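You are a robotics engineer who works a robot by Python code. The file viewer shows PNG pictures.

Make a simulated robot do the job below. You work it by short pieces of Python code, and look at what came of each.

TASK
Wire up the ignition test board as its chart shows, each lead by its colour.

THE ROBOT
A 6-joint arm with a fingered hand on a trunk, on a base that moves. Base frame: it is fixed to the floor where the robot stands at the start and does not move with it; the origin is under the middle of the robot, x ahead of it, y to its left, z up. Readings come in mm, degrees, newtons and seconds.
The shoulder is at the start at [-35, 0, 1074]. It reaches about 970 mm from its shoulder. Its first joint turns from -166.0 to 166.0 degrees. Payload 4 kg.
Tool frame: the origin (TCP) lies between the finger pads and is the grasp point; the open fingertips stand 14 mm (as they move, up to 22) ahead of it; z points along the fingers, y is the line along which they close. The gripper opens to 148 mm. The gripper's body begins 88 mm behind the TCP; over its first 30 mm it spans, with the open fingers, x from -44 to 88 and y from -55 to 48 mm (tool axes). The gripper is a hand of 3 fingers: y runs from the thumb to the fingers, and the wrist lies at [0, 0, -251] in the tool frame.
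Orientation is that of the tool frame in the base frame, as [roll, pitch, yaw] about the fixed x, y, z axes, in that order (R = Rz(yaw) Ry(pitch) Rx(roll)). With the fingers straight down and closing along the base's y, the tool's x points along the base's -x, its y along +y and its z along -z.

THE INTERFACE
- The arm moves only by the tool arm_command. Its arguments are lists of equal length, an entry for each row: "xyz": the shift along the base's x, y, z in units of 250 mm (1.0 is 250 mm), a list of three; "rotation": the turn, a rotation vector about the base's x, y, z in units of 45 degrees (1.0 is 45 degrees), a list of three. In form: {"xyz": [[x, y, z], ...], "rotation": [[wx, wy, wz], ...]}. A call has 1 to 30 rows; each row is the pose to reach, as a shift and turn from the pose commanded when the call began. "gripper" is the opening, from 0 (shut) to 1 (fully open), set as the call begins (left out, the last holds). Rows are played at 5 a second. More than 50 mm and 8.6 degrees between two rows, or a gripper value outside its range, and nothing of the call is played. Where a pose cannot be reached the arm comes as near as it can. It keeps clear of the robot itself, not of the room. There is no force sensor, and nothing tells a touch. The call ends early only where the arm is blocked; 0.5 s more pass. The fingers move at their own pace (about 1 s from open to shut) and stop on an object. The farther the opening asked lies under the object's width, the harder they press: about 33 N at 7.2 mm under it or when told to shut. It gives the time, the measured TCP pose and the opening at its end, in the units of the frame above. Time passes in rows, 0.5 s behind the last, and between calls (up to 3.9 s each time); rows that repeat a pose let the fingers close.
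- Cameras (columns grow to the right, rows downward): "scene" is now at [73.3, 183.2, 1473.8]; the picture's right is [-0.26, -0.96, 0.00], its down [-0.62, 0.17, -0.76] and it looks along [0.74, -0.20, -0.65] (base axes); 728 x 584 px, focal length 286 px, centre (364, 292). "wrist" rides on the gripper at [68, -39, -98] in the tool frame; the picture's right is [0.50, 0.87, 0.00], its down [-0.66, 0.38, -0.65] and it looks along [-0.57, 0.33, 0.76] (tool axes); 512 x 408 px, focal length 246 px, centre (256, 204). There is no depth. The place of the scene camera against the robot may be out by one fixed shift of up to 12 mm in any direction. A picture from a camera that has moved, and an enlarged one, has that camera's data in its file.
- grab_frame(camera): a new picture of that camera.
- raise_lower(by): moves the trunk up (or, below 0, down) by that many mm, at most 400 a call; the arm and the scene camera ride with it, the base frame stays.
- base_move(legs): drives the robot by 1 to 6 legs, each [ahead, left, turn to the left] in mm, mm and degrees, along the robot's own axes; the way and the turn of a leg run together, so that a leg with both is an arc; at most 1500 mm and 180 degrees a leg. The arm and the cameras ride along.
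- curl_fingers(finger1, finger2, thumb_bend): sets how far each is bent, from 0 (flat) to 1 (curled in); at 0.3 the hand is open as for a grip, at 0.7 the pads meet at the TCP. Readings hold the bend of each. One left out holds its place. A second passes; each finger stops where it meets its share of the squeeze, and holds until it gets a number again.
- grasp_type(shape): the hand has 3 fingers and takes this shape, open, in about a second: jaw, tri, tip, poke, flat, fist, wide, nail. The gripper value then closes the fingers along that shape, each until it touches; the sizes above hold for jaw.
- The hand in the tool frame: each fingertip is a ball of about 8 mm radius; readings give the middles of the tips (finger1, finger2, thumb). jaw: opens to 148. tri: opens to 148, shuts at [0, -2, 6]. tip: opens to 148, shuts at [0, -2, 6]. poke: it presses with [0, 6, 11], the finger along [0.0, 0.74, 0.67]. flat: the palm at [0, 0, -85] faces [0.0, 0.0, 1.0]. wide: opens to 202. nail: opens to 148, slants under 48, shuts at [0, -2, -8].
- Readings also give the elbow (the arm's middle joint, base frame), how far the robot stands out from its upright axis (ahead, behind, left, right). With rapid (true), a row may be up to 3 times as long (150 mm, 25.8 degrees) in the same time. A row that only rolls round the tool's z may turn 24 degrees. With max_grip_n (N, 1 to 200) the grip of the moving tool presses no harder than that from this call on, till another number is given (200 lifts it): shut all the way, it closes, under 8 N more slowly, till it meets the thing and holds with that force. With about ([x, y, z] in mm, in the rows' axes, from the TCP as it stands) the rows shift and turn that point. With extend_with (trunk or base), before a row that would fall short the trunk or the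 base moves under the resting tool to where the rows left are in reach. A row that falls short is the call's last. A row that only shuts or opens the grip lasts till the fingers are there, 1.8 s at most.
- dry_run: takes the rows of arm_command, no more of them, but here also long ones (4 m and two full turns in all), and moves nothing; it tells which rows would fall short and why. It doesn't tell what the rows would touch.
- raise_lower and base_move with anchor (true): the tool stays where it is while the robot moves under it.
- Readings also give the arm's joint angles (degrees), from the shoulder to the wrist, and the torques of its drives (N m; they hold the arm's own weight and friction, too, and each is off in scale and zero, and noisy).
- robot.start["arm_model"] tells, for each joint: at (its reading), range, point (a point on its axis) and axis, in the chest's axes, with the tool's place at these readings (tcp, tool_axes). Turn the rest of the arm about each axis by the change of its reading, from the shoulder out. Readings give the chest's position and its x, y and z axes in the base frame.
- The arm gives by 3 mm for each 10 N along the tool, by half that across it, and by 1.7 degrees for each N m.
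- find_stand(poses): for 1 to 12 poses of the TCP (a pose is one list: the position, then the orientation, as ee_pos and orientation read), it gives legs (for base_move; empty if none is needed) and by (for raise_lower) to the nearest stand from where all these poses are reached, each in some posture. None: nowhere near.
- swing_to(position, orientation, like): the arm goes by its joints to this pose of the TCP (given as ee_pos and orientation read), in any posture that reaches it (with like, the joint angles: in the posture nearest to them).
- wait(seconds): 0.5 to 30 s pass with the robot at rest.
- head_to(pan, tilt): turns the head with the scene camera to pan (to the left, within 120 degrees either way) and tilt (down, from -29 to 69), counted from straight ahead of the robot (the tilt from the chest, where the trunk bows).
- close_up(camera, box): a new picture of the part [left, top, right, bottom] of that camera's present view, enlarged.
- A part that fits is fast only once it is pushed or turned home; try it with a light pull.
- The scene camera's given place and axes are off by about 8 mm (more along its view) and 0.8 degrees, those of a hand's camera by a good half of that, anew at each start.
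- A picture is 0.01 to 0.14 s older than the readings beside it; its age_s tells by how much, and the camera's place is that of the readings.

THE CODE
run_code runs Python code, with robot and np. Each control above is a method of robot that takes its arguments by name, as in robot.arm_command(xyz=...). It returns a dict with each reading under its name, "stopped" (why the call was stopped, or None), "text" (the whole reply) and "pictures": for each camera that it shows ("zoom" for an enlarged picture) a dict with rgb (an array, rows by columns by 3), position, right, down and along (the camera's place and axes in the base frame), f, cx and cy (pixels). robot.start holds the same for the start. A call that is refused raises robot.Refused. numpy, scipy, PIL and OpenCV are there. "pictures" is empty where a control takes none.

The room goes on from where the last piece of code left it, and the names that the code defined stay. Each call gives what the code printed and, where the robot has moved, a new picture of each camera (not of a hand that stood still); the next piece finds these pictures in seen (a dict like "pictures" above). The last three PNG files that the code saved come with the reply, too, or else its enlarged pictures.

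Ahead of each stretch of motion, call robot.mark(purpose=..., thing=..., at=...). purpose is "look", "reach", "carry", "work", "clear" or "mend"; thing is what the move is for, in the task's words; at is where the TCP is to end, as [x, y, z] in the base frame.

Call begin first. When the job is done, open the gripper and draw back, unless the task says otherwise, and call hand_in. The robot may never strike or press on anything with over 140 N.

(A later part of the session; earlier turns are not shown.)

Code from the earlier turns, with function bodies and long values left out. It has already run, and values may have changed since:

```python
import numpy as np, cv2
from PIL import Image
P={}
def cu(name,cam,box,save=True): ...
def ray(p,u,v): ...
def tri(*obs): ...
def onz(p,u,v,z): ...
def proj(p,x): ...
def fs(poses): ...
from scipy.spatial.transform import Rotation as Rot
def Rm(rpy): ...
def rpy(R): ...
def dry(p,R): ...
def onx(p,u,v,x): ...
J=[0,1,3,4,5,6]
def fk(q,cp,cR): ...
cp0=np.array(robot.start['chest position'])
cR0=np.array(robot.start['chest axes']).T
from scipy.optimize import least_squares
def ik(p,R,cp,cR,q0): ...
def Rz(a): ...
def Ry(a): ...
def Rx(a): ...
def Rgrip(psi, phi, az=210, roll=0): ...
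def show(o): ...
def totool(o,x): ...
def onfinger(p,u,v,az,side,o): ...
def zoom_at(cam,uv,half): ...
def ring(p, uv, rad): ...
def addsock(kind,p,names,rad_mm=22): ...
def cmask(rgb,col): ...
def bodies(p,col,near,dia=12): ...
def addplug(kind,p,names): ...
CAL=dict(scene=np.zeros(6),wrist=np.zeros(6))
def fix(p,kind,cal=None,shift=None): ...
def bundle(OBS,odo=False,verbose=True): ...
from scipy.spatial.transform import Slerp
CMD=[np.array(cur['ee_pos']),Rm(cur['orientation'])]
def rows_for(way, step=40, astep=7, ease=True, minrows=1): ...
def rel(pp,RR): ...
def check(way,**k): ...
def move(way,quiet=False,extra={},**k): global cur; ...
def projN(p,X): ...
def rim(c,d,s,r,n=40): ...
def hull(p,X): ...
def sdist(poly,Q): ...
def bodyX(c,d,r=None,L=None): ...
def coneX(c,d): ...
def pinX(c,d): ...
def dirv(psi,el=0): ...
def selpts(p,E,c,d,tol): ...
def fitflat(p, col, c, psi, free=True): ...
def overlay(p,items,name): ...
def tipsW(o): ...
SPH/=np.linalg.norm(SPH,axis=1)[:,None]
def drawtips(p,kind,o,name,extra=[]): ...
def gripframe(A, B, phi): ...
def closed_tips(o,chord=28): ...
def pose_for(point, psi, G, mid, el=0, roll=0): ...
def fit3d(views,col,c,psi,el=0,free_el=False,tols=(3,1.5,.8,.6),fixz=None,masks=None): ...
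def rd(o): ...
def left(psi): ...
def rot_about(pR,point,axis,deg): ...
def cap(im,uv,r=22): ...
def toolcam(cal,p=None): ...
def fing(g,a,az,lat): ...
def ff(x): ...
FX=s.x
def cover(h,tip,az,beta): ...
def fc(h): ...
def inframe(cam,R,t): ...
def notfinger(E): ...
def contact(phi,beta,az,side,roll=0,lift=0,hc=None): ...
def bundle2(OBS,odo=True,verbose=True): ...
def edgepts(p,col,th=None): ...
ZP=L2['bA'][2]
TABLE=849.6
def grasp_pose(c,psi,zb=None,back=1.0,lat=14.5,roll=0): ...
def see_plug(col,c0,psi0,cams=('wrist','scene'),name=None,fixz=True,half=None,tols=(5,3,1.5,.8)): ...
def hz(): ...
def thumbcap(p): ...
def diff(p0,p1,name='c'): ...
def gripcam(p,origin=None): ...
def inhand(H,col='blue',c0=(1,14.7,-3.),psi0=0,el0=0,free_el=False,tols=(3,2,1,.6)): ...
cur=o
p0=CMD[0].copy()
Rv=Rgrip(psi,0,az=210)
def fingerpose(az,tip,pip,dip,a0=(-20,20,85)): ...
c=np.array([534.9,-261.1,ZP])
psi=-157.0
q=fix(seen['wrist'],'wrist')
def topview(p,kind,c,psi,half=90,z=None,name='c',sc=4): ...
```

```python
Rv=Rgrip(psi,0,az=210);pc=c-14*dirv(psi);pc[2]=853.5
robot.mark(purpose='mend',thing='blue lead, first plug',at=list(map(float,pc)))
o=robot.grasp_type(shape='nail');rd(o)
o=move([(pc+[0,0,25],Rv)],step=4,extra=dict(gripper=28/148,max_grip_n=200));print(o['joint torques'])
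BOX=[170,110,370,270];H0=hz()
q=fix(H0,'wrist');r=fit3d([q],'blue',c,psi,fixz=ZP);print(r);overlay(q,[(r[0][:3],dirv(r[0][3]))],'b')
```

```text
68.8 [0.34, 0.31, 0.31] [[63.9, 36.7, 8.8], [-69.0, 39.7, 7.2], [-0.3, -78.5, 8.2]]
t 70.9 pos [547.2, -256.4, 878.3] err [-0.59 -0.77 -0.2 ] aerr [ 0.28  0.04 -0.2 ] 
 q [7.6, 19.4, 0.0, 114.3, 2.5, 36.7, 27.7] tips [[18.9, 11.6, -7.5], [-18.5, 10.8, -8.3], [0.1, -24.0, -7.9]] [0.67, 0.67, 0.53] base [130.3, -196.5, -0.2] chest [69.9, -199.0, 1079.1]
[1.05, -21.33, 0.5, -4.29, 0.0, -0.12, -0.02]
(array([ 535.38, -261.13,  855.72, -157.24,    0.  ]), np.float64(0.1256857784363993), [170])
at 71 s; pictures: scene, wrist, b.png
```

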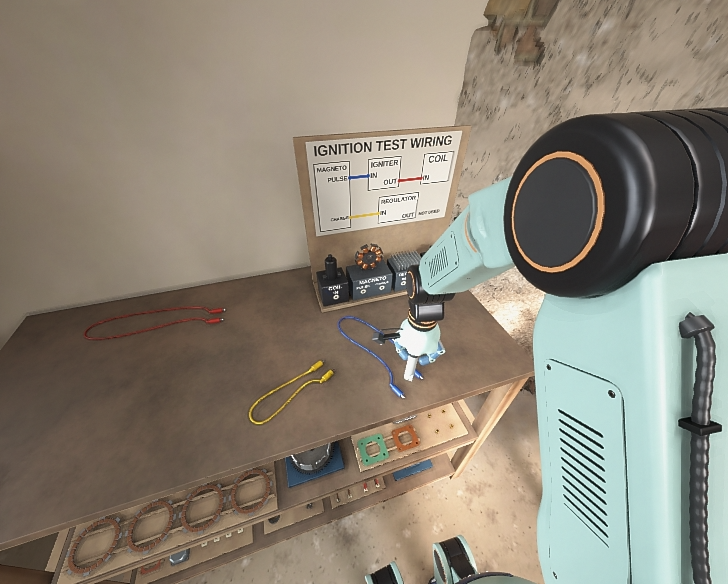

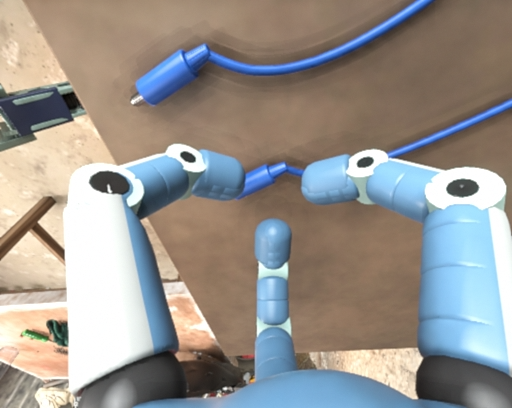

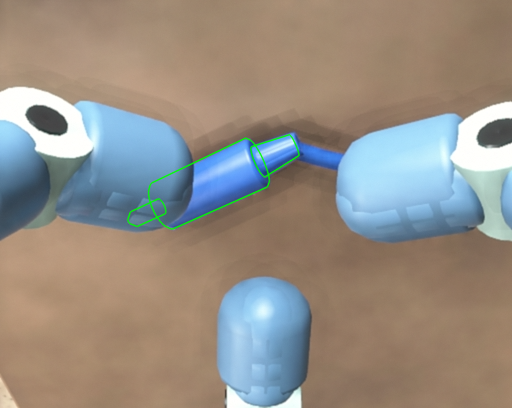

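```python
o=move([(pc+[0.5,0.3,0],Rv)],step=9);print(o['joint torques'],tipsW(o))
H1=hz();diff(H0,H1)
Gn=Rgrip(0,0,az=210).T
def inhand2(H,G_,org,c0,col='blue',psi0=0,el0=0,free_el=False,tols=(3,2,1,.6),name='b'):
    q=inframe(toolcam(CAL['wrist'],H),G_.T,-G_.T@np.array(org,float));q['rgb']=q['rgb'].copy()
    r=fit3d([q],col,np.array(c0,float),psi0,el0,free_el=free_el,tols=tols);print('plug in hand',r)
    for t in cur['fingertips']: cv2.polylines(q['rgb'],[((hull(q,G_.T@(np.array(t)-org)+8*SPH)-.5)*16).round().astype(np.int32)],True,(255,0,0),1,cv2.LINE_AA,4)
    overlay(q,[(r[0][:3],dirv(r[0][3],r[0][4]))],name);return r[0]
inhand2(H1,Gn,[0,0,0],[14,0,2]);P['s6h']=cu('a','scene',[380,335,460,400])
```

```text
t 72.2 pos [548.5, -256.5, 853.7] err [ 0.21 -1.17  0.2 ] aerr [ 0.28  0.04 -0.2 ] 
 q [7.5, 22.3, 0.0, 114.7, 2.7, 33.4, 27.5] tips [[18.9, 11.6, -7.5], [-18.5, 10.8, -8.3], [0.1, -21.3, -8.3]] [0.68, 0.67, 0.56] base [130.3, -196.4, -0.2] chest [69.9, -198.9, 1079.1]
[0.63, -20.84, 0.36, -4.3, -0.02, -0.08, -0.02] [[ 569.17 -248.5   861.23]
 [ 545.92 -277.81  861.9 ]
 [ 531.6  -243.58  862.07]]
plug in hand (array([14.23,  1.4 ,  2.11,  0.52, -0.  ]), np.float64(0.10015492951430573), [244])
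at 72 s; pictures: scene, wrist, c.png, b.png, a.png
```

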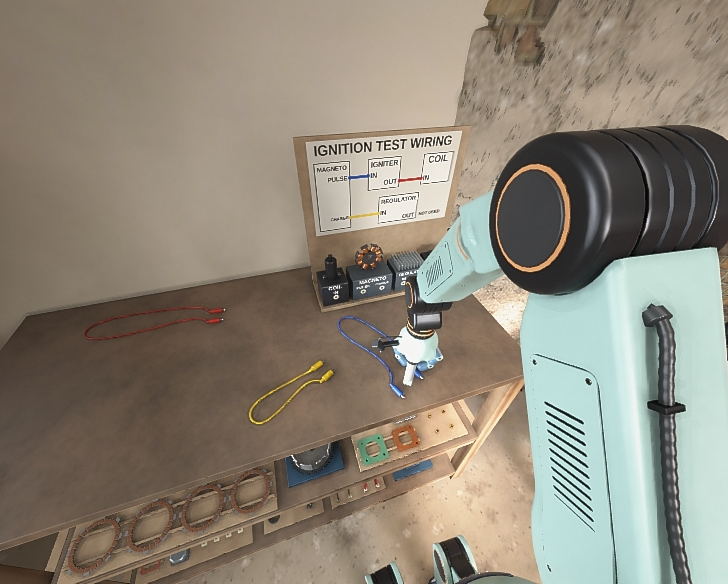

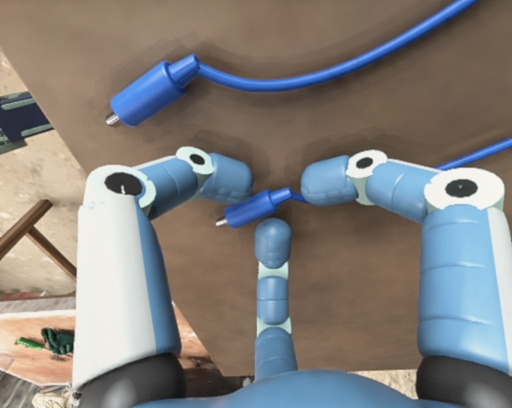

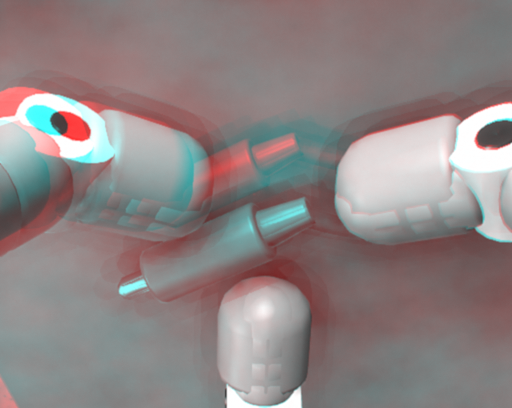

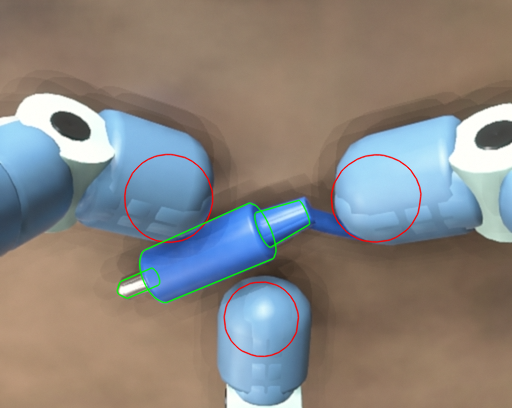

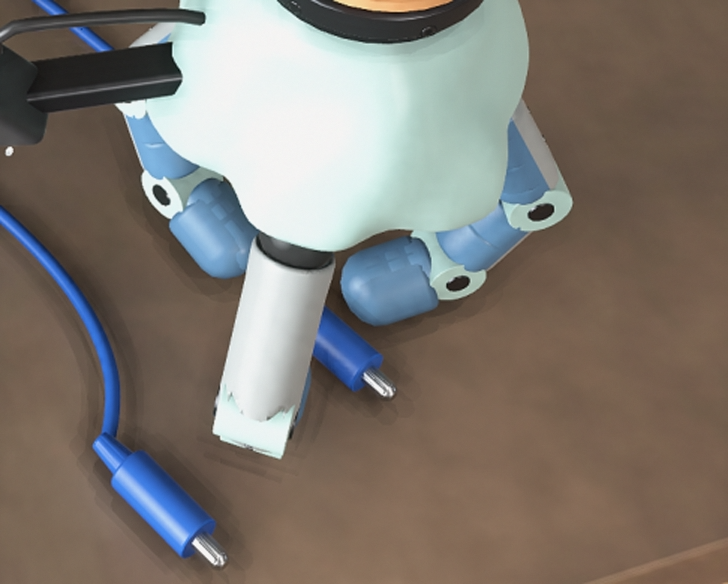

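```python
o=move([(CMD[0]+[0,0,-3]+1.0*left(psi),Rv)]);print(o['joint torques'],tipsW(o))
H2=hz();diff(H1,H2);inhand2(H2,Gn,[0,0,0],[14,0,4]);S0=P['s6h'];P['s6h']=cu('a','scene',[380,335,460,400]);diff(S0,P['s6h'],'a')
```

```text
t 72.8 pos [550.4, -256.9, 850.2] err [ 1.72 -0.65 -0.3 ] aerr [ 0.28  0.04 -0.2 ] 
 q [7.5, 22.8, 0.0, 114.5, 2.8, 33.1, 27.4] tips [[18.9, 11.6, -7.5], [-18.5, 10.8, -8.3], [0.1, -21.3, -8.3]] [0.68, 0.67, 0.56] base [130.3, -196.4, -0.2] chest [70.0, -199.0, 1079.1]
[0.89, -21.14, 0.37, -4.44, -0.03, -0.02, 0.0] [[ 571.07 -248.9   857.73]
 [ 547.82 -278.21  858.4 ]
 [ 533.5  -243.98  858.57]]
plug in hand (array([14.88,  0.56,  5.15,  0.46, -0.  ]), np.float64(0.1059145848894997), [277])
at 73 s; pictures: scene, wrist, c.png, b.png, a.png
```

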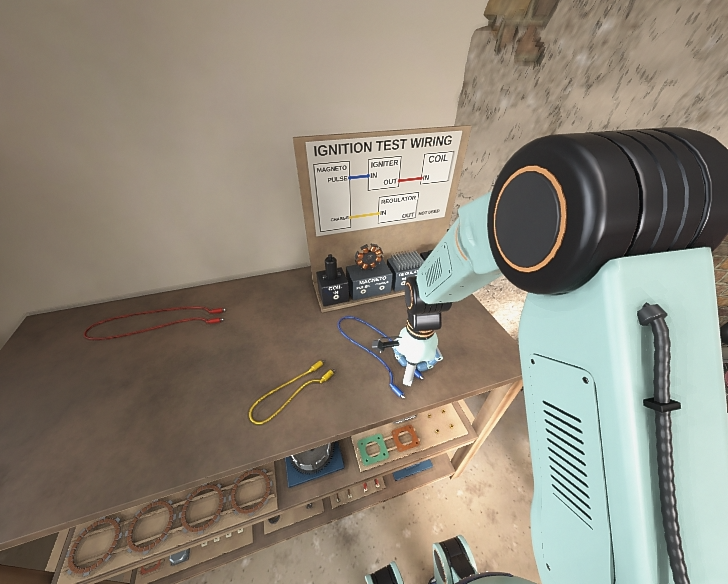

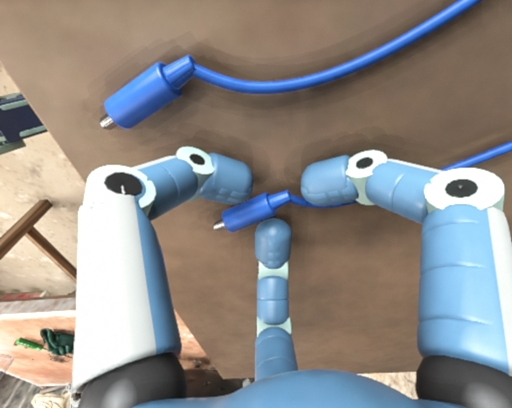

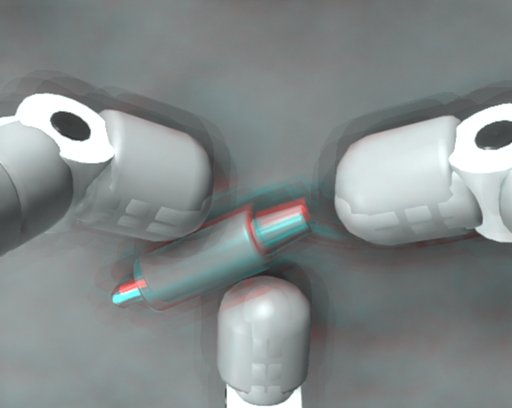

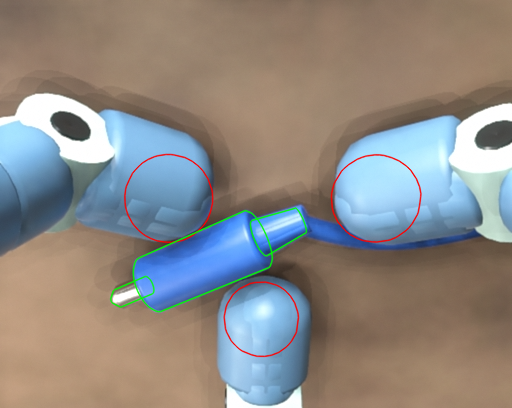

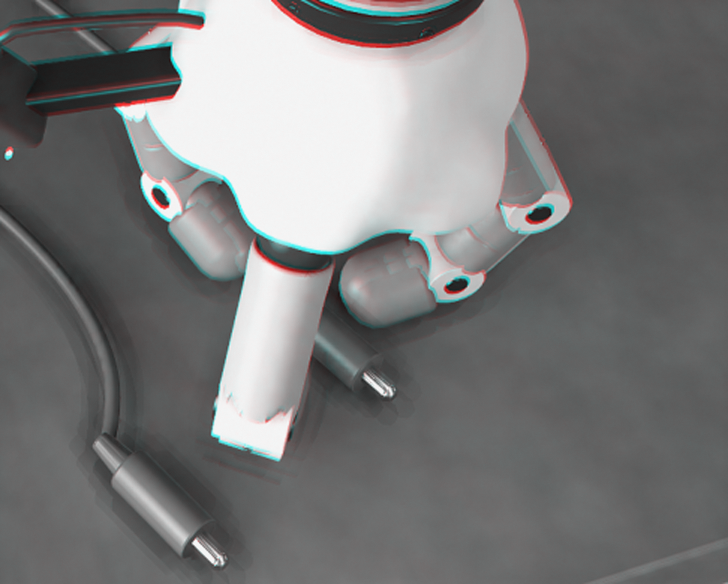

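```python
o=move([(CMD[0]+[0,0,-2.5]+0.5*left(psi)+.5*dirv(psi),Rv)]);print(o['joint torques'],tipsW(o))
H3=hz();diff(H2,H3);inhand2(H3,Gn,[0,0,0],[14,0,6]);S0=P['s6h'];P['s6h']=cu('a','scene',[380,335,460,400]);diff(S0,P['s6h'],'a')
```

```text
t 73.4 pos [548.6, -257.4, 849.9] err [ 0.19 -0.49  1.9 ] aerr [ 0.3 -0.1 -0.2] 
 q [7.7, 22.8, 0.0, 114.7, 2.8, 32.8, 27.3] tips [[18.9, 11.6, -7.5], [-18.5, 10.8, -8.3], [0.1, -21.3, -8.3]] [0.68, 0.68, 0.56] base [130.3, -196.4, -0.2] chest [69.8, -198.9, 1079.1]
[-0.19, -18.18, 0.62, -2.42, -0.06, 0.14, 0.05] [[ 569.25 -249.4   857.48]
 [ 546.   -278.71  858.08]
 [ 531.68 -244.49  858.24]]
plug in hand (array([14.15, -0.16,  6.15,  0.5 , -0.  ]), np.float64(0.09937702435756209), [257])
at 73 s; pictures: scene, wrist, c.png, b.png, a.png
```

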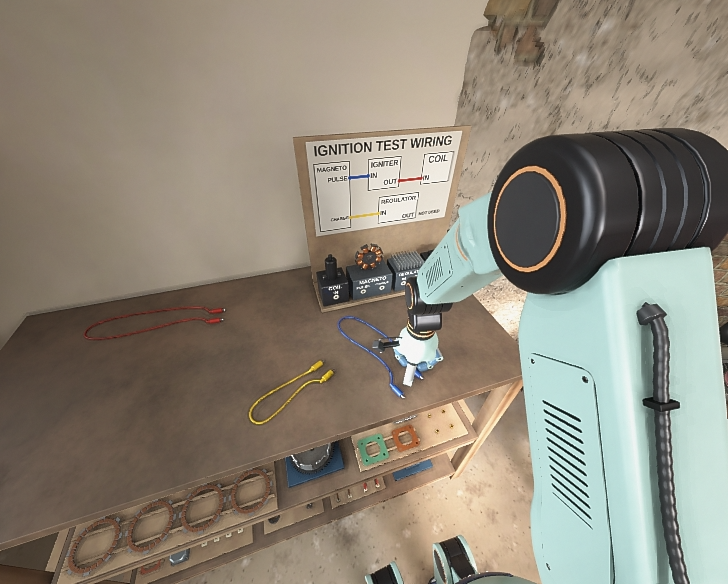

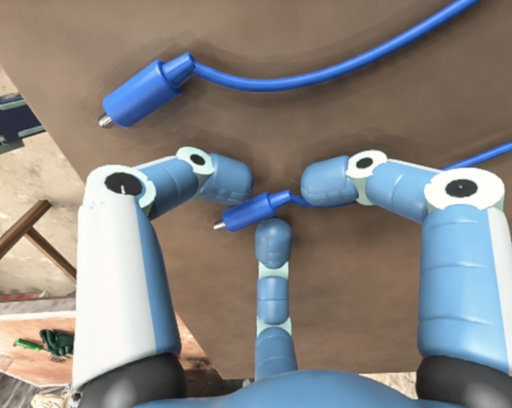

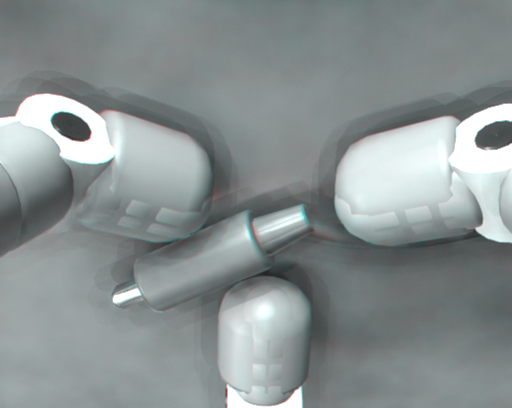

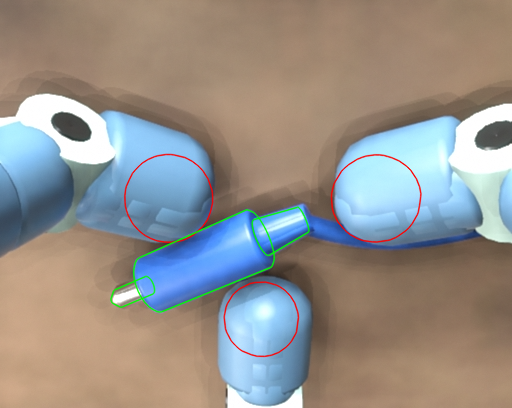

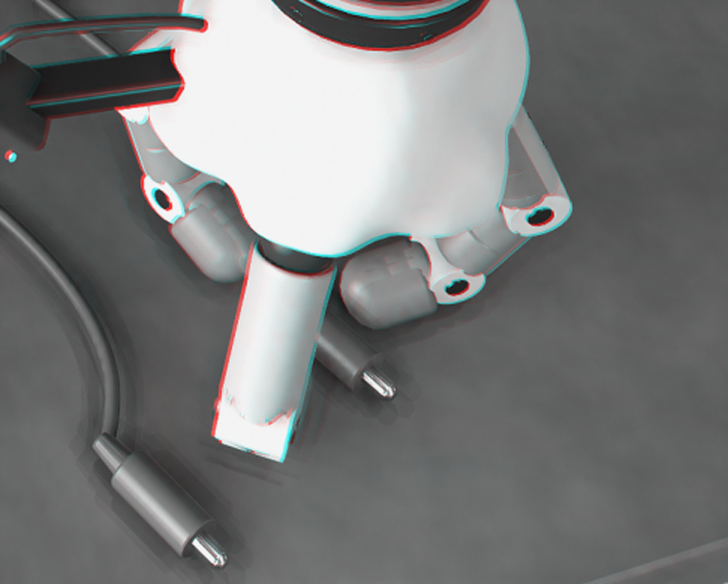

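```python
robot.mark(purpose='reach',thing='blue lead, first plug',at=list(map(float,CMD[0]+[0,0,1.2])))
o=robot.arm_command(xyz=[[0,0,1.2/250]]*5,rotation=[[0,0,0]]*5,gripper=0.0,max_grip_n=5);CMD[0]=CMD[0]+[0,0,1.2];cur=o;rd(o);print(o['ee_pos'],o['finger_gap'],o['joint torques'])
H4=hz();diff(H3,H4);inhand2(H4,Gn,[0,0,0],[14,0,6]);S0=P['s6h'];P['s6h']=cu('a','scene',[380,335,460,400])
```

```text
74.9 [0.75, 0.72, 0.59] [[4.7, 3.2, -7.8], [-12.8, 6.5, -8.7], [0.7, -15.7, -8.9]]
[548.7, -257.4, 849.7] 11.4 [0.74, -19.18, 0.42, -3.13, -0.14, 0.14, 0.03]
plug in hand (array([27.98,  2.14,  5.55,  1.71,  0.  ]), np.float64(0.058577834599328964), [187])
at 76 s; pictures: scene, wrist, c.png, b.png, a.png
```

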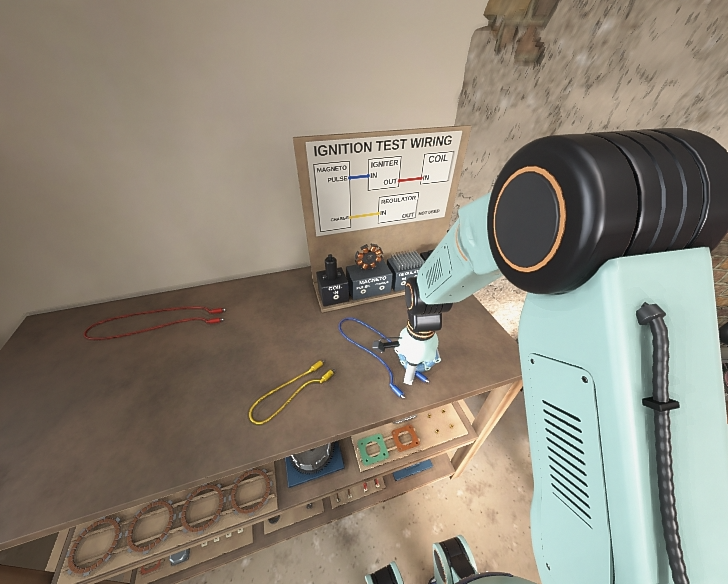

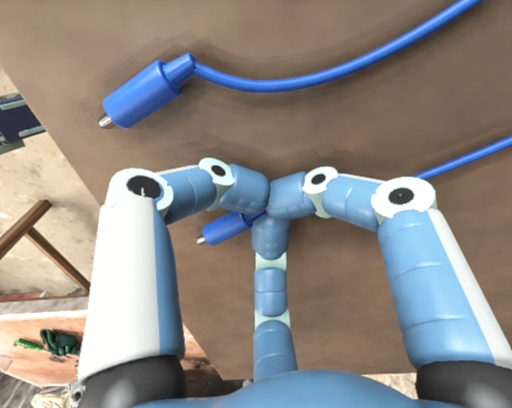

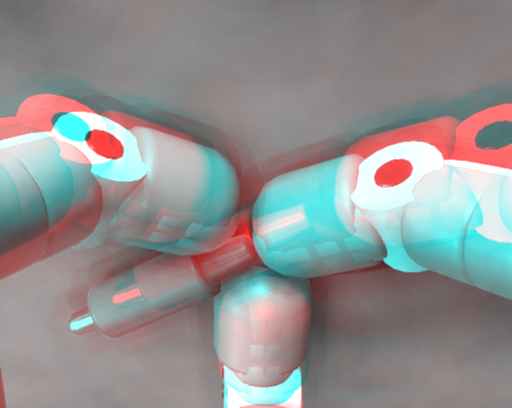

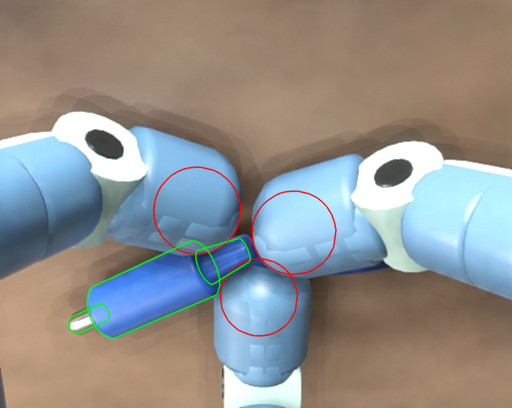

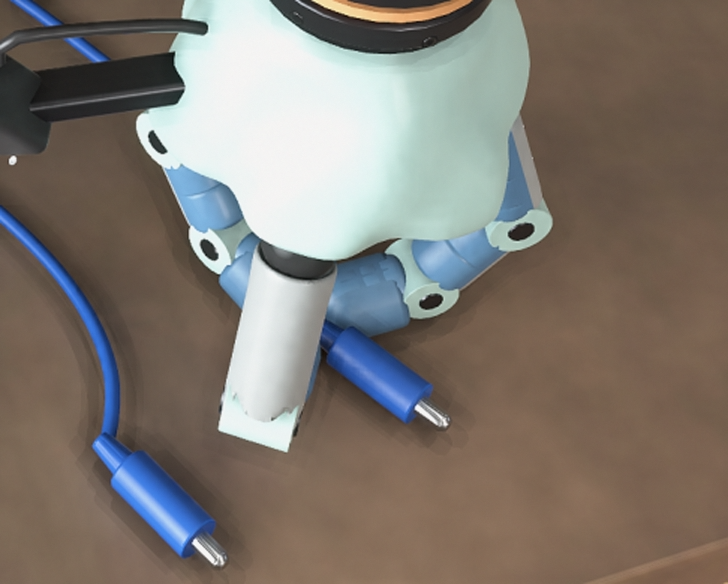

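```python
o=robot.wait(seconds=0.5);cur=o;rd(o);print(o['ee_pos'],o['finger_gap'],o['joint torques'])
BOX=[185,160,325,272];H5=hz();inhand2(H5,Gn,[0,0,0],[28,2,5.5]);P['s6h']=cu('a','scene',[395,350,445,390])
```

```text
76.7 [0.76, 0.72, 0.61] [[3.0, 0.8, -8.9], [-12.0, 6.3, -8.7], [-0.3, -10.9, -9.0]]
[548.6, -257.4, 849.8] 4.5 [0.6, -20.46, 0.03, -3.79, 0.01, 0.09, 0.02]
plug in hand (array([29.37,  3.63,  5.67,  6.16, -0.  ]), np.float64(0.04686458023407786), [288])
at 77 s; pictures: scene, wrist, b.png, a.png
```

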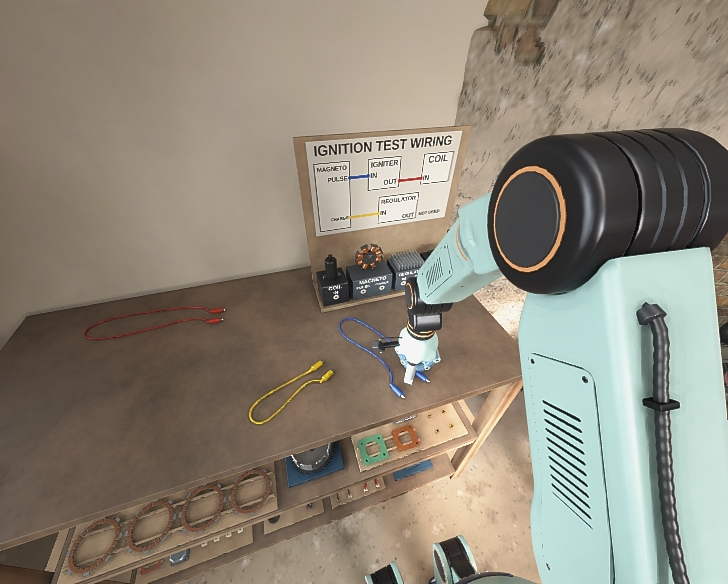

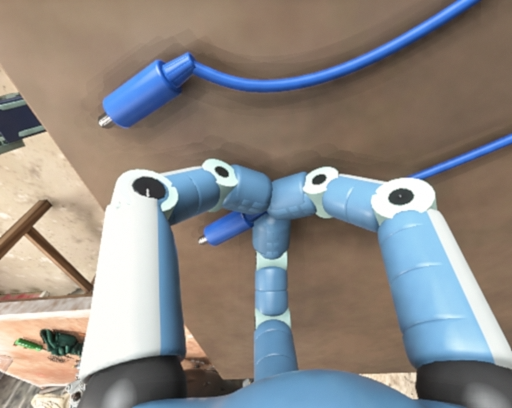

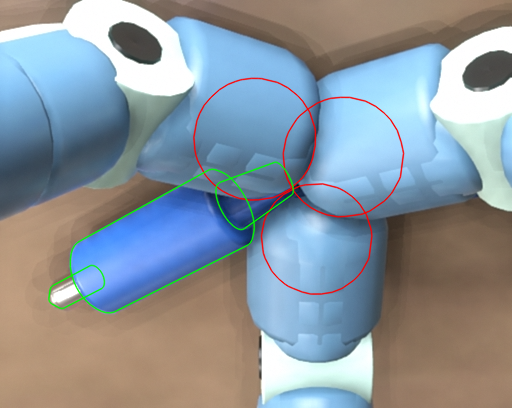

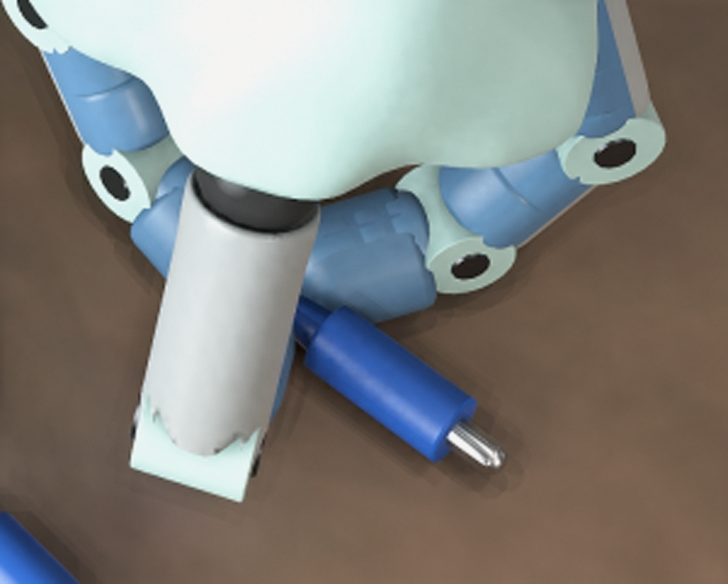

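```python
def ikall(p,R,cp,cR):
    sols=[]
    for j5,j6 in ((0,50),(0,-40),(90,60),(-90,60),(90,-60),(-90,-60),(150,-80),(-150,-80)):
        az=-np.degrees(np.arctan2(p[1]-cp[1],p[0]-cp[0]))
        for j7 in (0,):
            q,e=ik(np.array(p,float),R,cp,cR,[az,35,0,90,j5,j6,j7])
            q[6]=(q[6]+180)%360-180
            if e<1 and not any(np.abs(q-s).max()<3 for s in sols): sols.append(q)
    return sols
def chest(bx,by,hd=0,dz=0):
    return Rz(hd)@(cp0-[2.6,1.1,0])+[bx+3,by,dz],Rz(hd)@cR0
tg=[('coil',[797,-131,892],0),('pulse',[797,-215,892],0),('iin',[797,-466,892],0),('iout',[797,-518,892],0),('blueA',[530,-265,858],-153),('blueB',[509,-198,858],-158),('yel',[590,-55,858],-61)]
for az in (270,30):
  for base in ((130,-196),(180,-300)):
    cp,cR=chest(*base)
    for n,p_,ps in tg:
        print(az,base,n,[list(s[J].round(0).astype(int)) for s in ikall(p_,Rgrip(ps,55,az),cp,cR)].__repr__().replace('np.int64','').replace('(','').replace(')',''))
```

```text
270 (130, -196) coil [[-8, 35, 104, -164, 25, -12], [-8, 35, 104, 16, -25, 168]]
270 (130, -196) pulse [[2, 35, 105, -5, -25, -177]]
270 (130, -196) iin [[29, 43, 89, 116, 29, 47], [29, 43, 89, -64, -29, -133]]
270 (130, -196) iout [[33, 46, 82, 106, 31, 56], [33, 46, 82, -74, -31, -124]]
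270 (130, -196) blueA [[-2, 52, 74, -20, 97, -17], [-2, 52, 74, 160, -97, 163]]
270 (130, -196) blueB [[-7, 50, 77, -13, 97, -9]]
270 (130, -196) yel [[-39, 42, 102, -68, 69, -29], [-39, 42, 102, 112, -69, 151]]
270 (180, -300) coil [[-21, 34, 109, -142, 32, -24], [-21, 34, 109, 38, -32, 156]]
270 (180, -300) pulse [[-11, 31, 114, -161, 31, -12], [-11, 31, 114, 19, -31, 168]]
270 (180, -300) iin [[20, 33, 110, 143, 32, 23], [20, 33, 110, -37, -32, -157]]
270 (180, -300) iout [[26, 36, 105, 132, 32, 31], [26, 36, 105, -48, -32, -149]]
270 (180, -300) blueA [[-13, 47, 84, -13, 93, -7]]
270 (180, -300) blueB [[-18, 48, 84, -5, 94, 0]]
270 (180, -300) yel [[-50, 47, 93, -59, 77, -30], [-50, 47, 93, 121, -77, 150]]
30 (130, -196) coil [[-8, 35, 104, 16, -25, 48], [-8, 35, 104, -164, 25, -132]]
30 (130, -196) pulse [[2, 35, 105, -5, -25, 63]]
30 (130, -196) iin [[29, 43, 89, 116, 29, -73], [29, 43, 89, -64, -29, 107]]
30 (130, -196) iout [[33, 46, 82, 106, 31, -64], [33, 46, 82, -74, -31, 116]]
30 (130, -196) blueA [[-2, 52, 74, -20, 97, -137], [-2, 52, 74, 160, -97, 43]]
30 (130, -196) blueB [[-7, 50, 77, -13, 97, -129]]
30 (130, -196) yel [[-39, 42, 102, 112, -69, 31], [-39, 42, 102, -68, 69, -149]]
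30 (180, -300) coil [[-21, 34, 109, 38, -32, 36], [-21, 34, 109, -142, 32, -144]]
30 (180, -300) pulse [[-11, 31, 114, 19, -31, 48], [-11, 31, 114, -161, 31, -132]]
30 (180, -300) iin [[20, 33, 110, 143, 32, -97], [20, 33, 110, -37, -32, 83]]
30 (180, -300) iout [[26, 36, 105, 132, 32, -89], [26, 36, 105, -48, -32, 91]]
30 (180, -300) blueA [[-13, 47, 84, -13, 93, -127]]
30 (180, -300) blueB [[-18, 48, 84, -5, 94, -120]]
30 (180, -300) yel [[-50, 47, 93, 121, -77, 30], [-50, 47, 93, -59, 77, -150]]
at 77 s; pictures: none, as the robot has not moved
```

```python
robot.mark(purpose='carry',thing='blue lead, first plug',at=list(map(float,CMD[0]+[0,0,14])))
o=move([(CMD[0]+[0,0,14],CMD[1])],step=7,ease=False);print(o['finger_gap'])
H6=hz();diff(H5,H6);Image.fromarray(H6['rgb']).save('b.png');P['s6h']=cu('a','scene',[395,345,445,385])
```

```text
t 77.6 pos [548.2, -256.5, 863.7] err [-0.21  0.41  0.5 ] aerr [ 0.28  0.04 -0.2 ] 
 q [7.7, 21.2, 0.0, 114.5, 2.7, 34.7, 27.4] tips [[3.0, 0.8, -8.9], [-12.4, 6.6, -8.8], [-0.1, -12.0, -7.4]] [0.76, 0.72, 0.61] base [130.3, -196.4, -0.2] chest [69.9, -198.9, 1079.1]
4.0
at 78 s; pictures: scene, wrist, c.png, b.png, a.png
```

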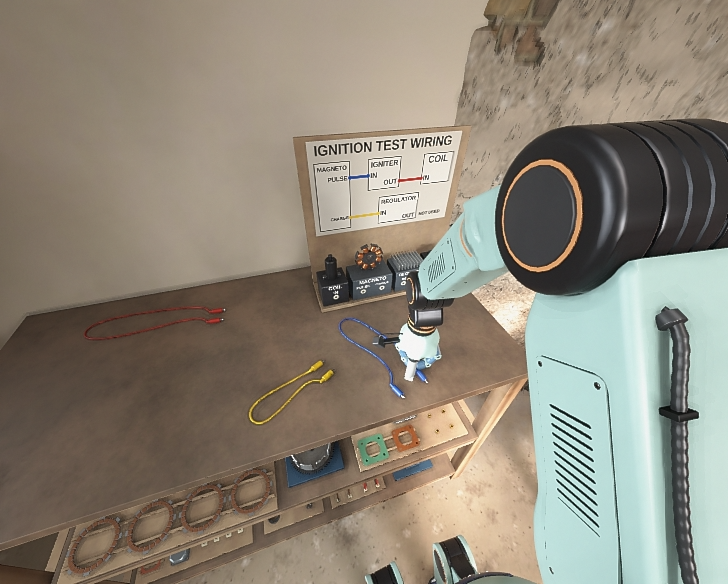

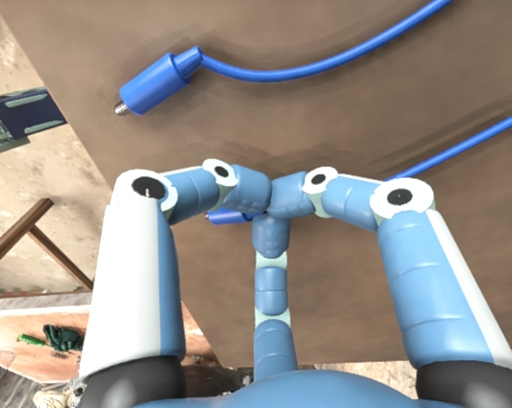

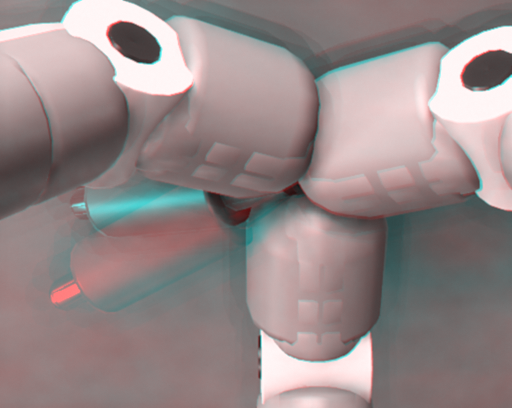

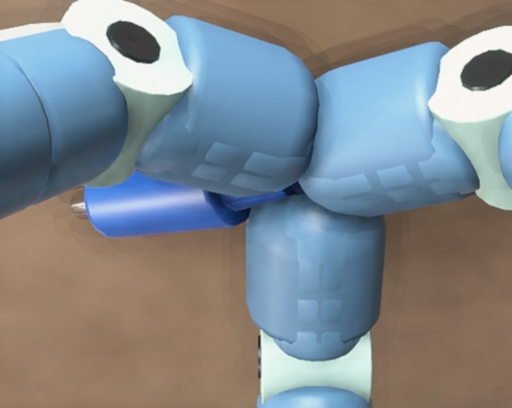

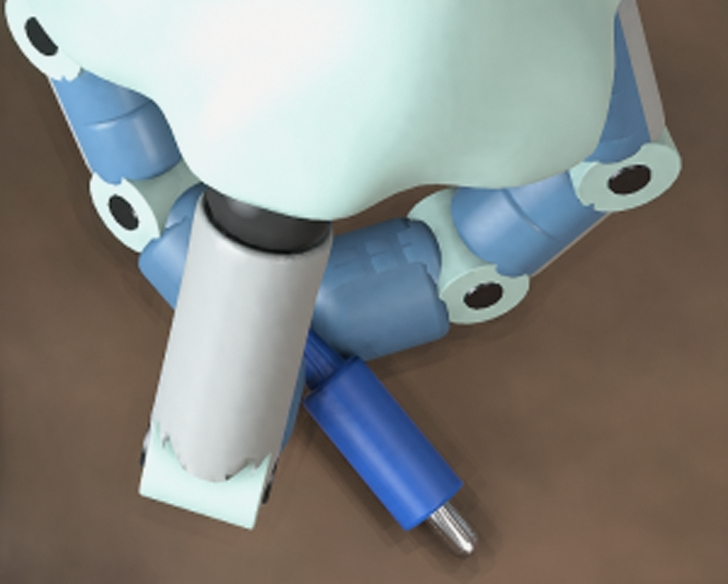

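```python
robot.mark(purpose='mend',thing='blue lead, first plug',at=list(map(float,CMD[0]+[0,0,40])))
o=move([(CMD[0]+[0,0,-12],CMD[1])],step=7,ease=False,quiet=True)
o=robot.arm_command(xyz=[[0,0,0],[0,0,0],[0,0,.01],[0,0,.05],[0,0,.11],[0,0,.17]],rotation=[[0,0,0]]*6,gripper=30/148,max_grip_n=200);CMD[0]=CMD[0]+[0,0,42.5];cur=o;rd(o)
o=robot.curl_fingers(finger1=0.672,finger2=0.63,thumb_bend=0.63);rd(o);cur=o
rr=see_plug('blue',np.array([522,-271,ZP]),-152,tols=(8,5,3,1.5,.8))
```

```text
80.9 [0.67, 0.67, 0.55] [[20.4, 11.5, -7.9], [-19.3, 10.6, -7.7], [0.7, -23.5, -8.2]]
82.2 [0.68, 0.63, 0.62] [[11.1, 5.6, 4.9], [-18.1, 10.5, 5.4], [0.2, -14.9, 1.1]]
wrist [ 536.46 -264.19  855.73 -160.85    0.  ] 0.16 [28]
scene [ 523.73 -269.01  855.73 -150.74   -0.  ] 0.19 [130]
at 82 s; pictures: scene, wrist, b.png, a.png
```

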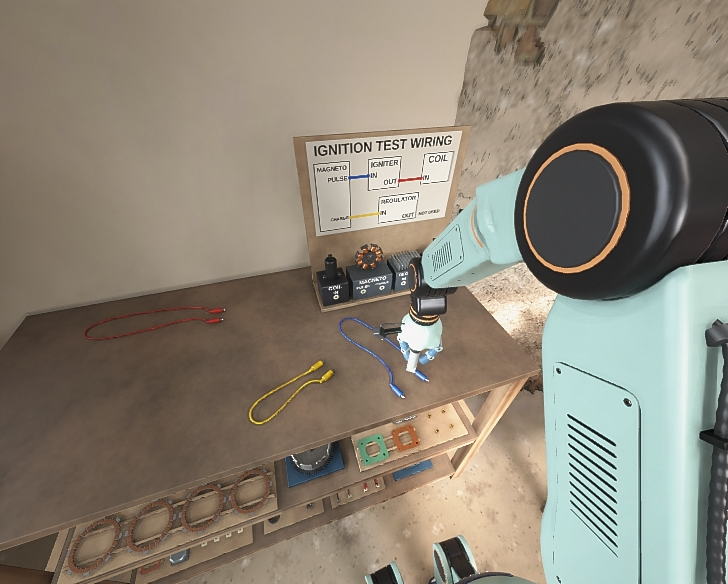

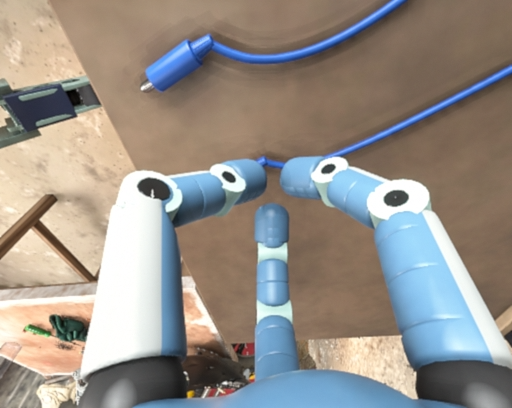

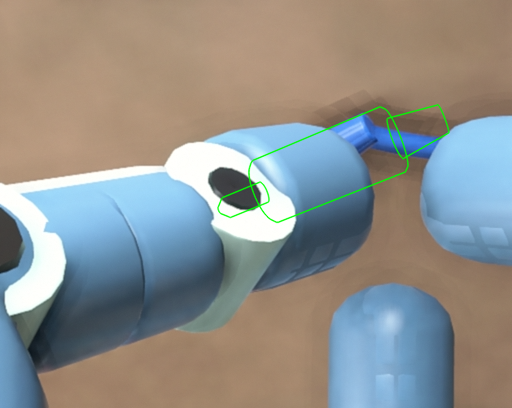

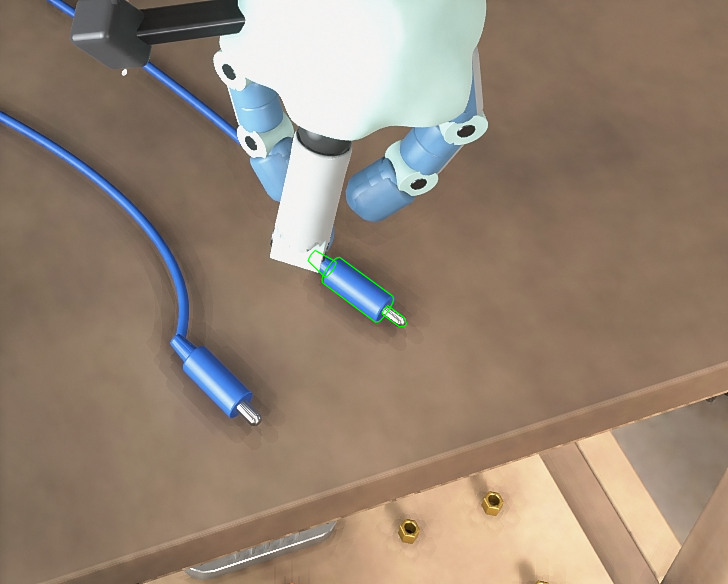

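```python
c=np.array([523.9,-269.1,ZP]);psi=-150.7
topview(robot.close_up(camera='scene',box=[370,320,470,400])['pictures']['zoom'],'scene',c,psi)
PHI=55
G=Rgrip(0,PHI,270).T;PIN=np.array([0,8.15,6.2])
def pencil(c,psi,back=6.0,z=None,roll=0,el=0):
    pt=np.r_[c[:2],TABLE+8 if z is None else z]-back*dirv(psi)
    return pose_for(pt,psi,G,PIN,roll=roll,el=el)
p,R=pencil(c,psi)
Rm_=Slerp([0,1],Rot.from_matrix([CMD[1],R]))(.5).as_matrix()
w=[((CMD[0]+p)/2+[0,0,45],Rm_),(p+[0,0,28],R)];check(w)
```

```text
14 rows every row is in reach
fingertips at the last pose, as now bent (base frame): [[523.0, -257.0, 888.0], [538.0, -282.0, 884.0], [521.0, -271.0, 907.0]]
q min [ -3.  18.  77. -22.  43. -19.   0.] max [  8.  47. 112.   2.  98.  26.   0.] end [ -3.  47.  77. -22.  98. -19.   0.] maxstep 7.2194158183909565
at 82 s; pictures: scene, wrist, c.png
```

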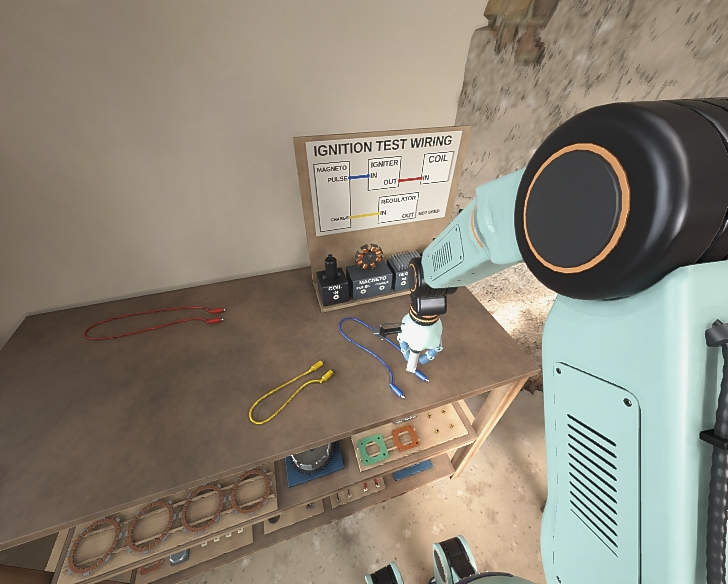

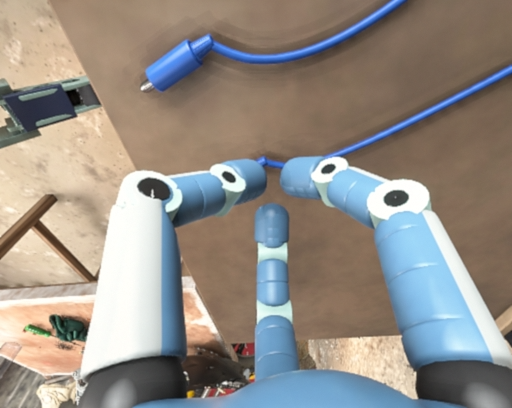

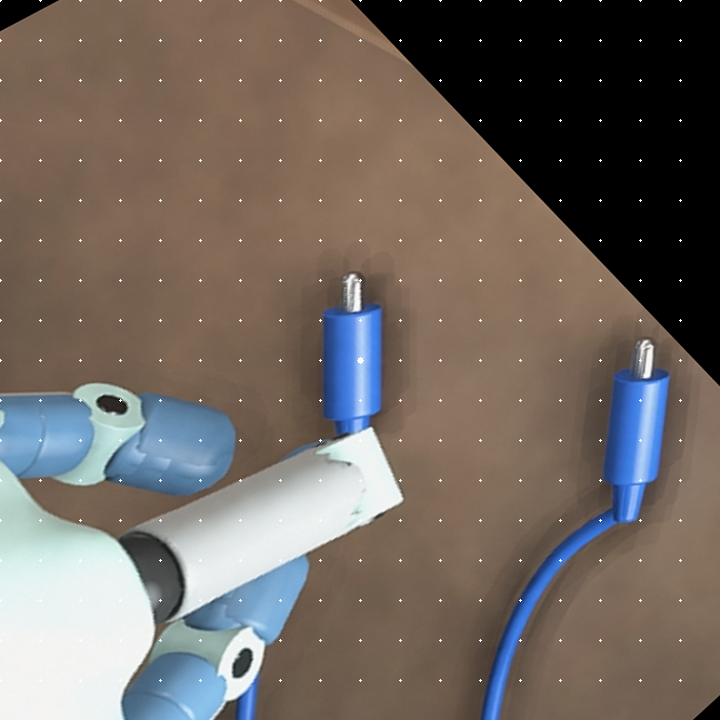

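```python
robot.mark(purpose='reach',thing='blue lead, first plug',at=list(map(float,p)))
o=robot.curl_fingers(finger1=0.635,finger2=0.635,thumb_bend=0.65);rd(o)
w=[((CMD[0]+p)/2+[0,0,35],Rm_),(p+[0,0,25],R)]
o=move(w);print(o['joint torques'])
BOX=[170,90,370,250];H0=hz()
x=inhand2(H0,G,PIN,[6,0,-27],tols=(6,4,2,1,.6));P['s6h']=cu('a','scene',[370,330,470,410])
```

```text
83.2 [0.63, 0.63, 0.65] [[17.7, 10.1, 6.0], [-18.0, 11.5, 5.9], [0.0, -16.4, 5.6]]
t 86.4 pos [528.5, -265.8, 892.1] err [-0.98  0.17 -0.73] aerr [-0.08 -0.27  0.1 ] 
 q [-3.2, 46.9, 0.0, 77.2, -21.7, 97.6, -18.3] tips [[17.7, 10.1, 6.0], [-18.0, 11.5, 5.9], [0.0, -16.4, 5.6]] [0.63, 0.63, 0.65] base [130.3, -196.4, -0.2] chest [69.9, -198.9, 1079.1]
[-0.3, -28.81, 0.28, -4.42, -0.21, 0.55, 0.05]
plug in hand (array([  6.48,   0.98, -28.6 ,  -0.12,   0.  ]), np.float64(0.09655559950998908), [128])
at 86 s; pictures: scene, wrist, b.png, a.png
```

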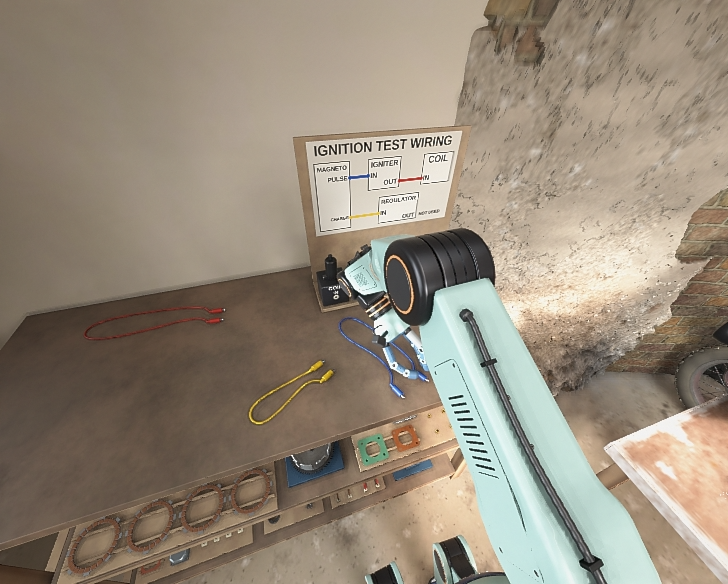

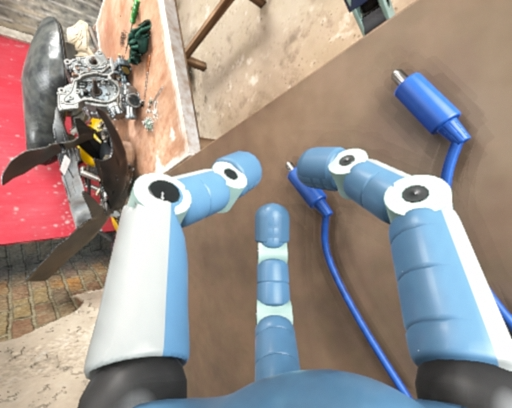

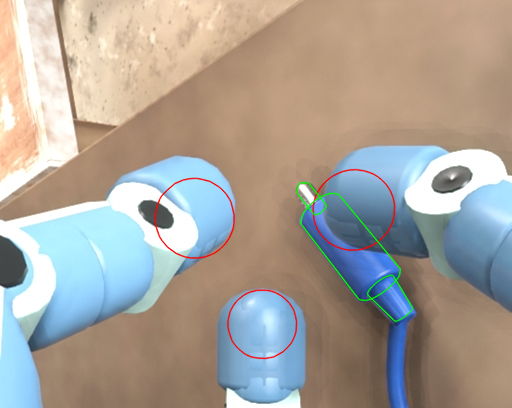

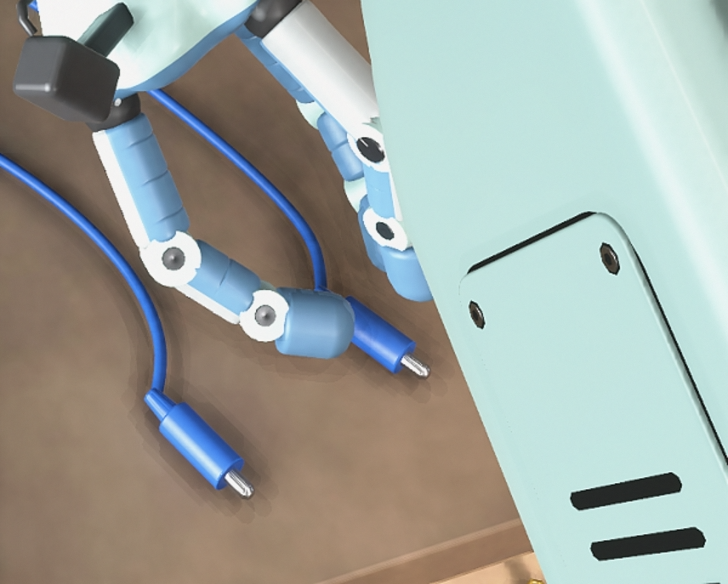

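```python
p=p+0.7*left(psi)+0.3*dirv(psi)
o=move([(p+[0,0,0.5],R)],step=10);print(o['joint torques'],tipsW(o))
H1=hz();x=inhand2(H1,G,PIN,[6,0,-4]);P['s6h']=cu('a','scene',[385,345,455,401])
```

```text
t 87.7 pos [529.7, -266.5, 869.7] err [0.13 0.22 1.37] aerr [-0.08 -0.27  0.  ] 
 q [-3.1, 49.4, 0.0, 76.4, -21.7, 96.0, -17.6] tips [[18.5, 9.4, 6.4], [-18.0, 9.3, 5.0], [0.0, -16.4, 5.6]] [0.63, 0.64, 0.65] base [130.3, -196.4, -0.2] chest [69.7, -198.9, 1079.1]
[0.42, -27.67, 0.23, -4.18, -0.22, -0.1, 0.02] [[ 520.83 -250.31  858.27]
 [ 539.64 -281.61  859.28]
 [ 517.45 -273.33  879.87]]
plug in hand (array([ 6.83,  0.36, -5.36, -0.44,  0.  ]), np.float64(0.10429365610949029), [201])
at 88 s; pictures: scene, wrist, b.png, a.png
```

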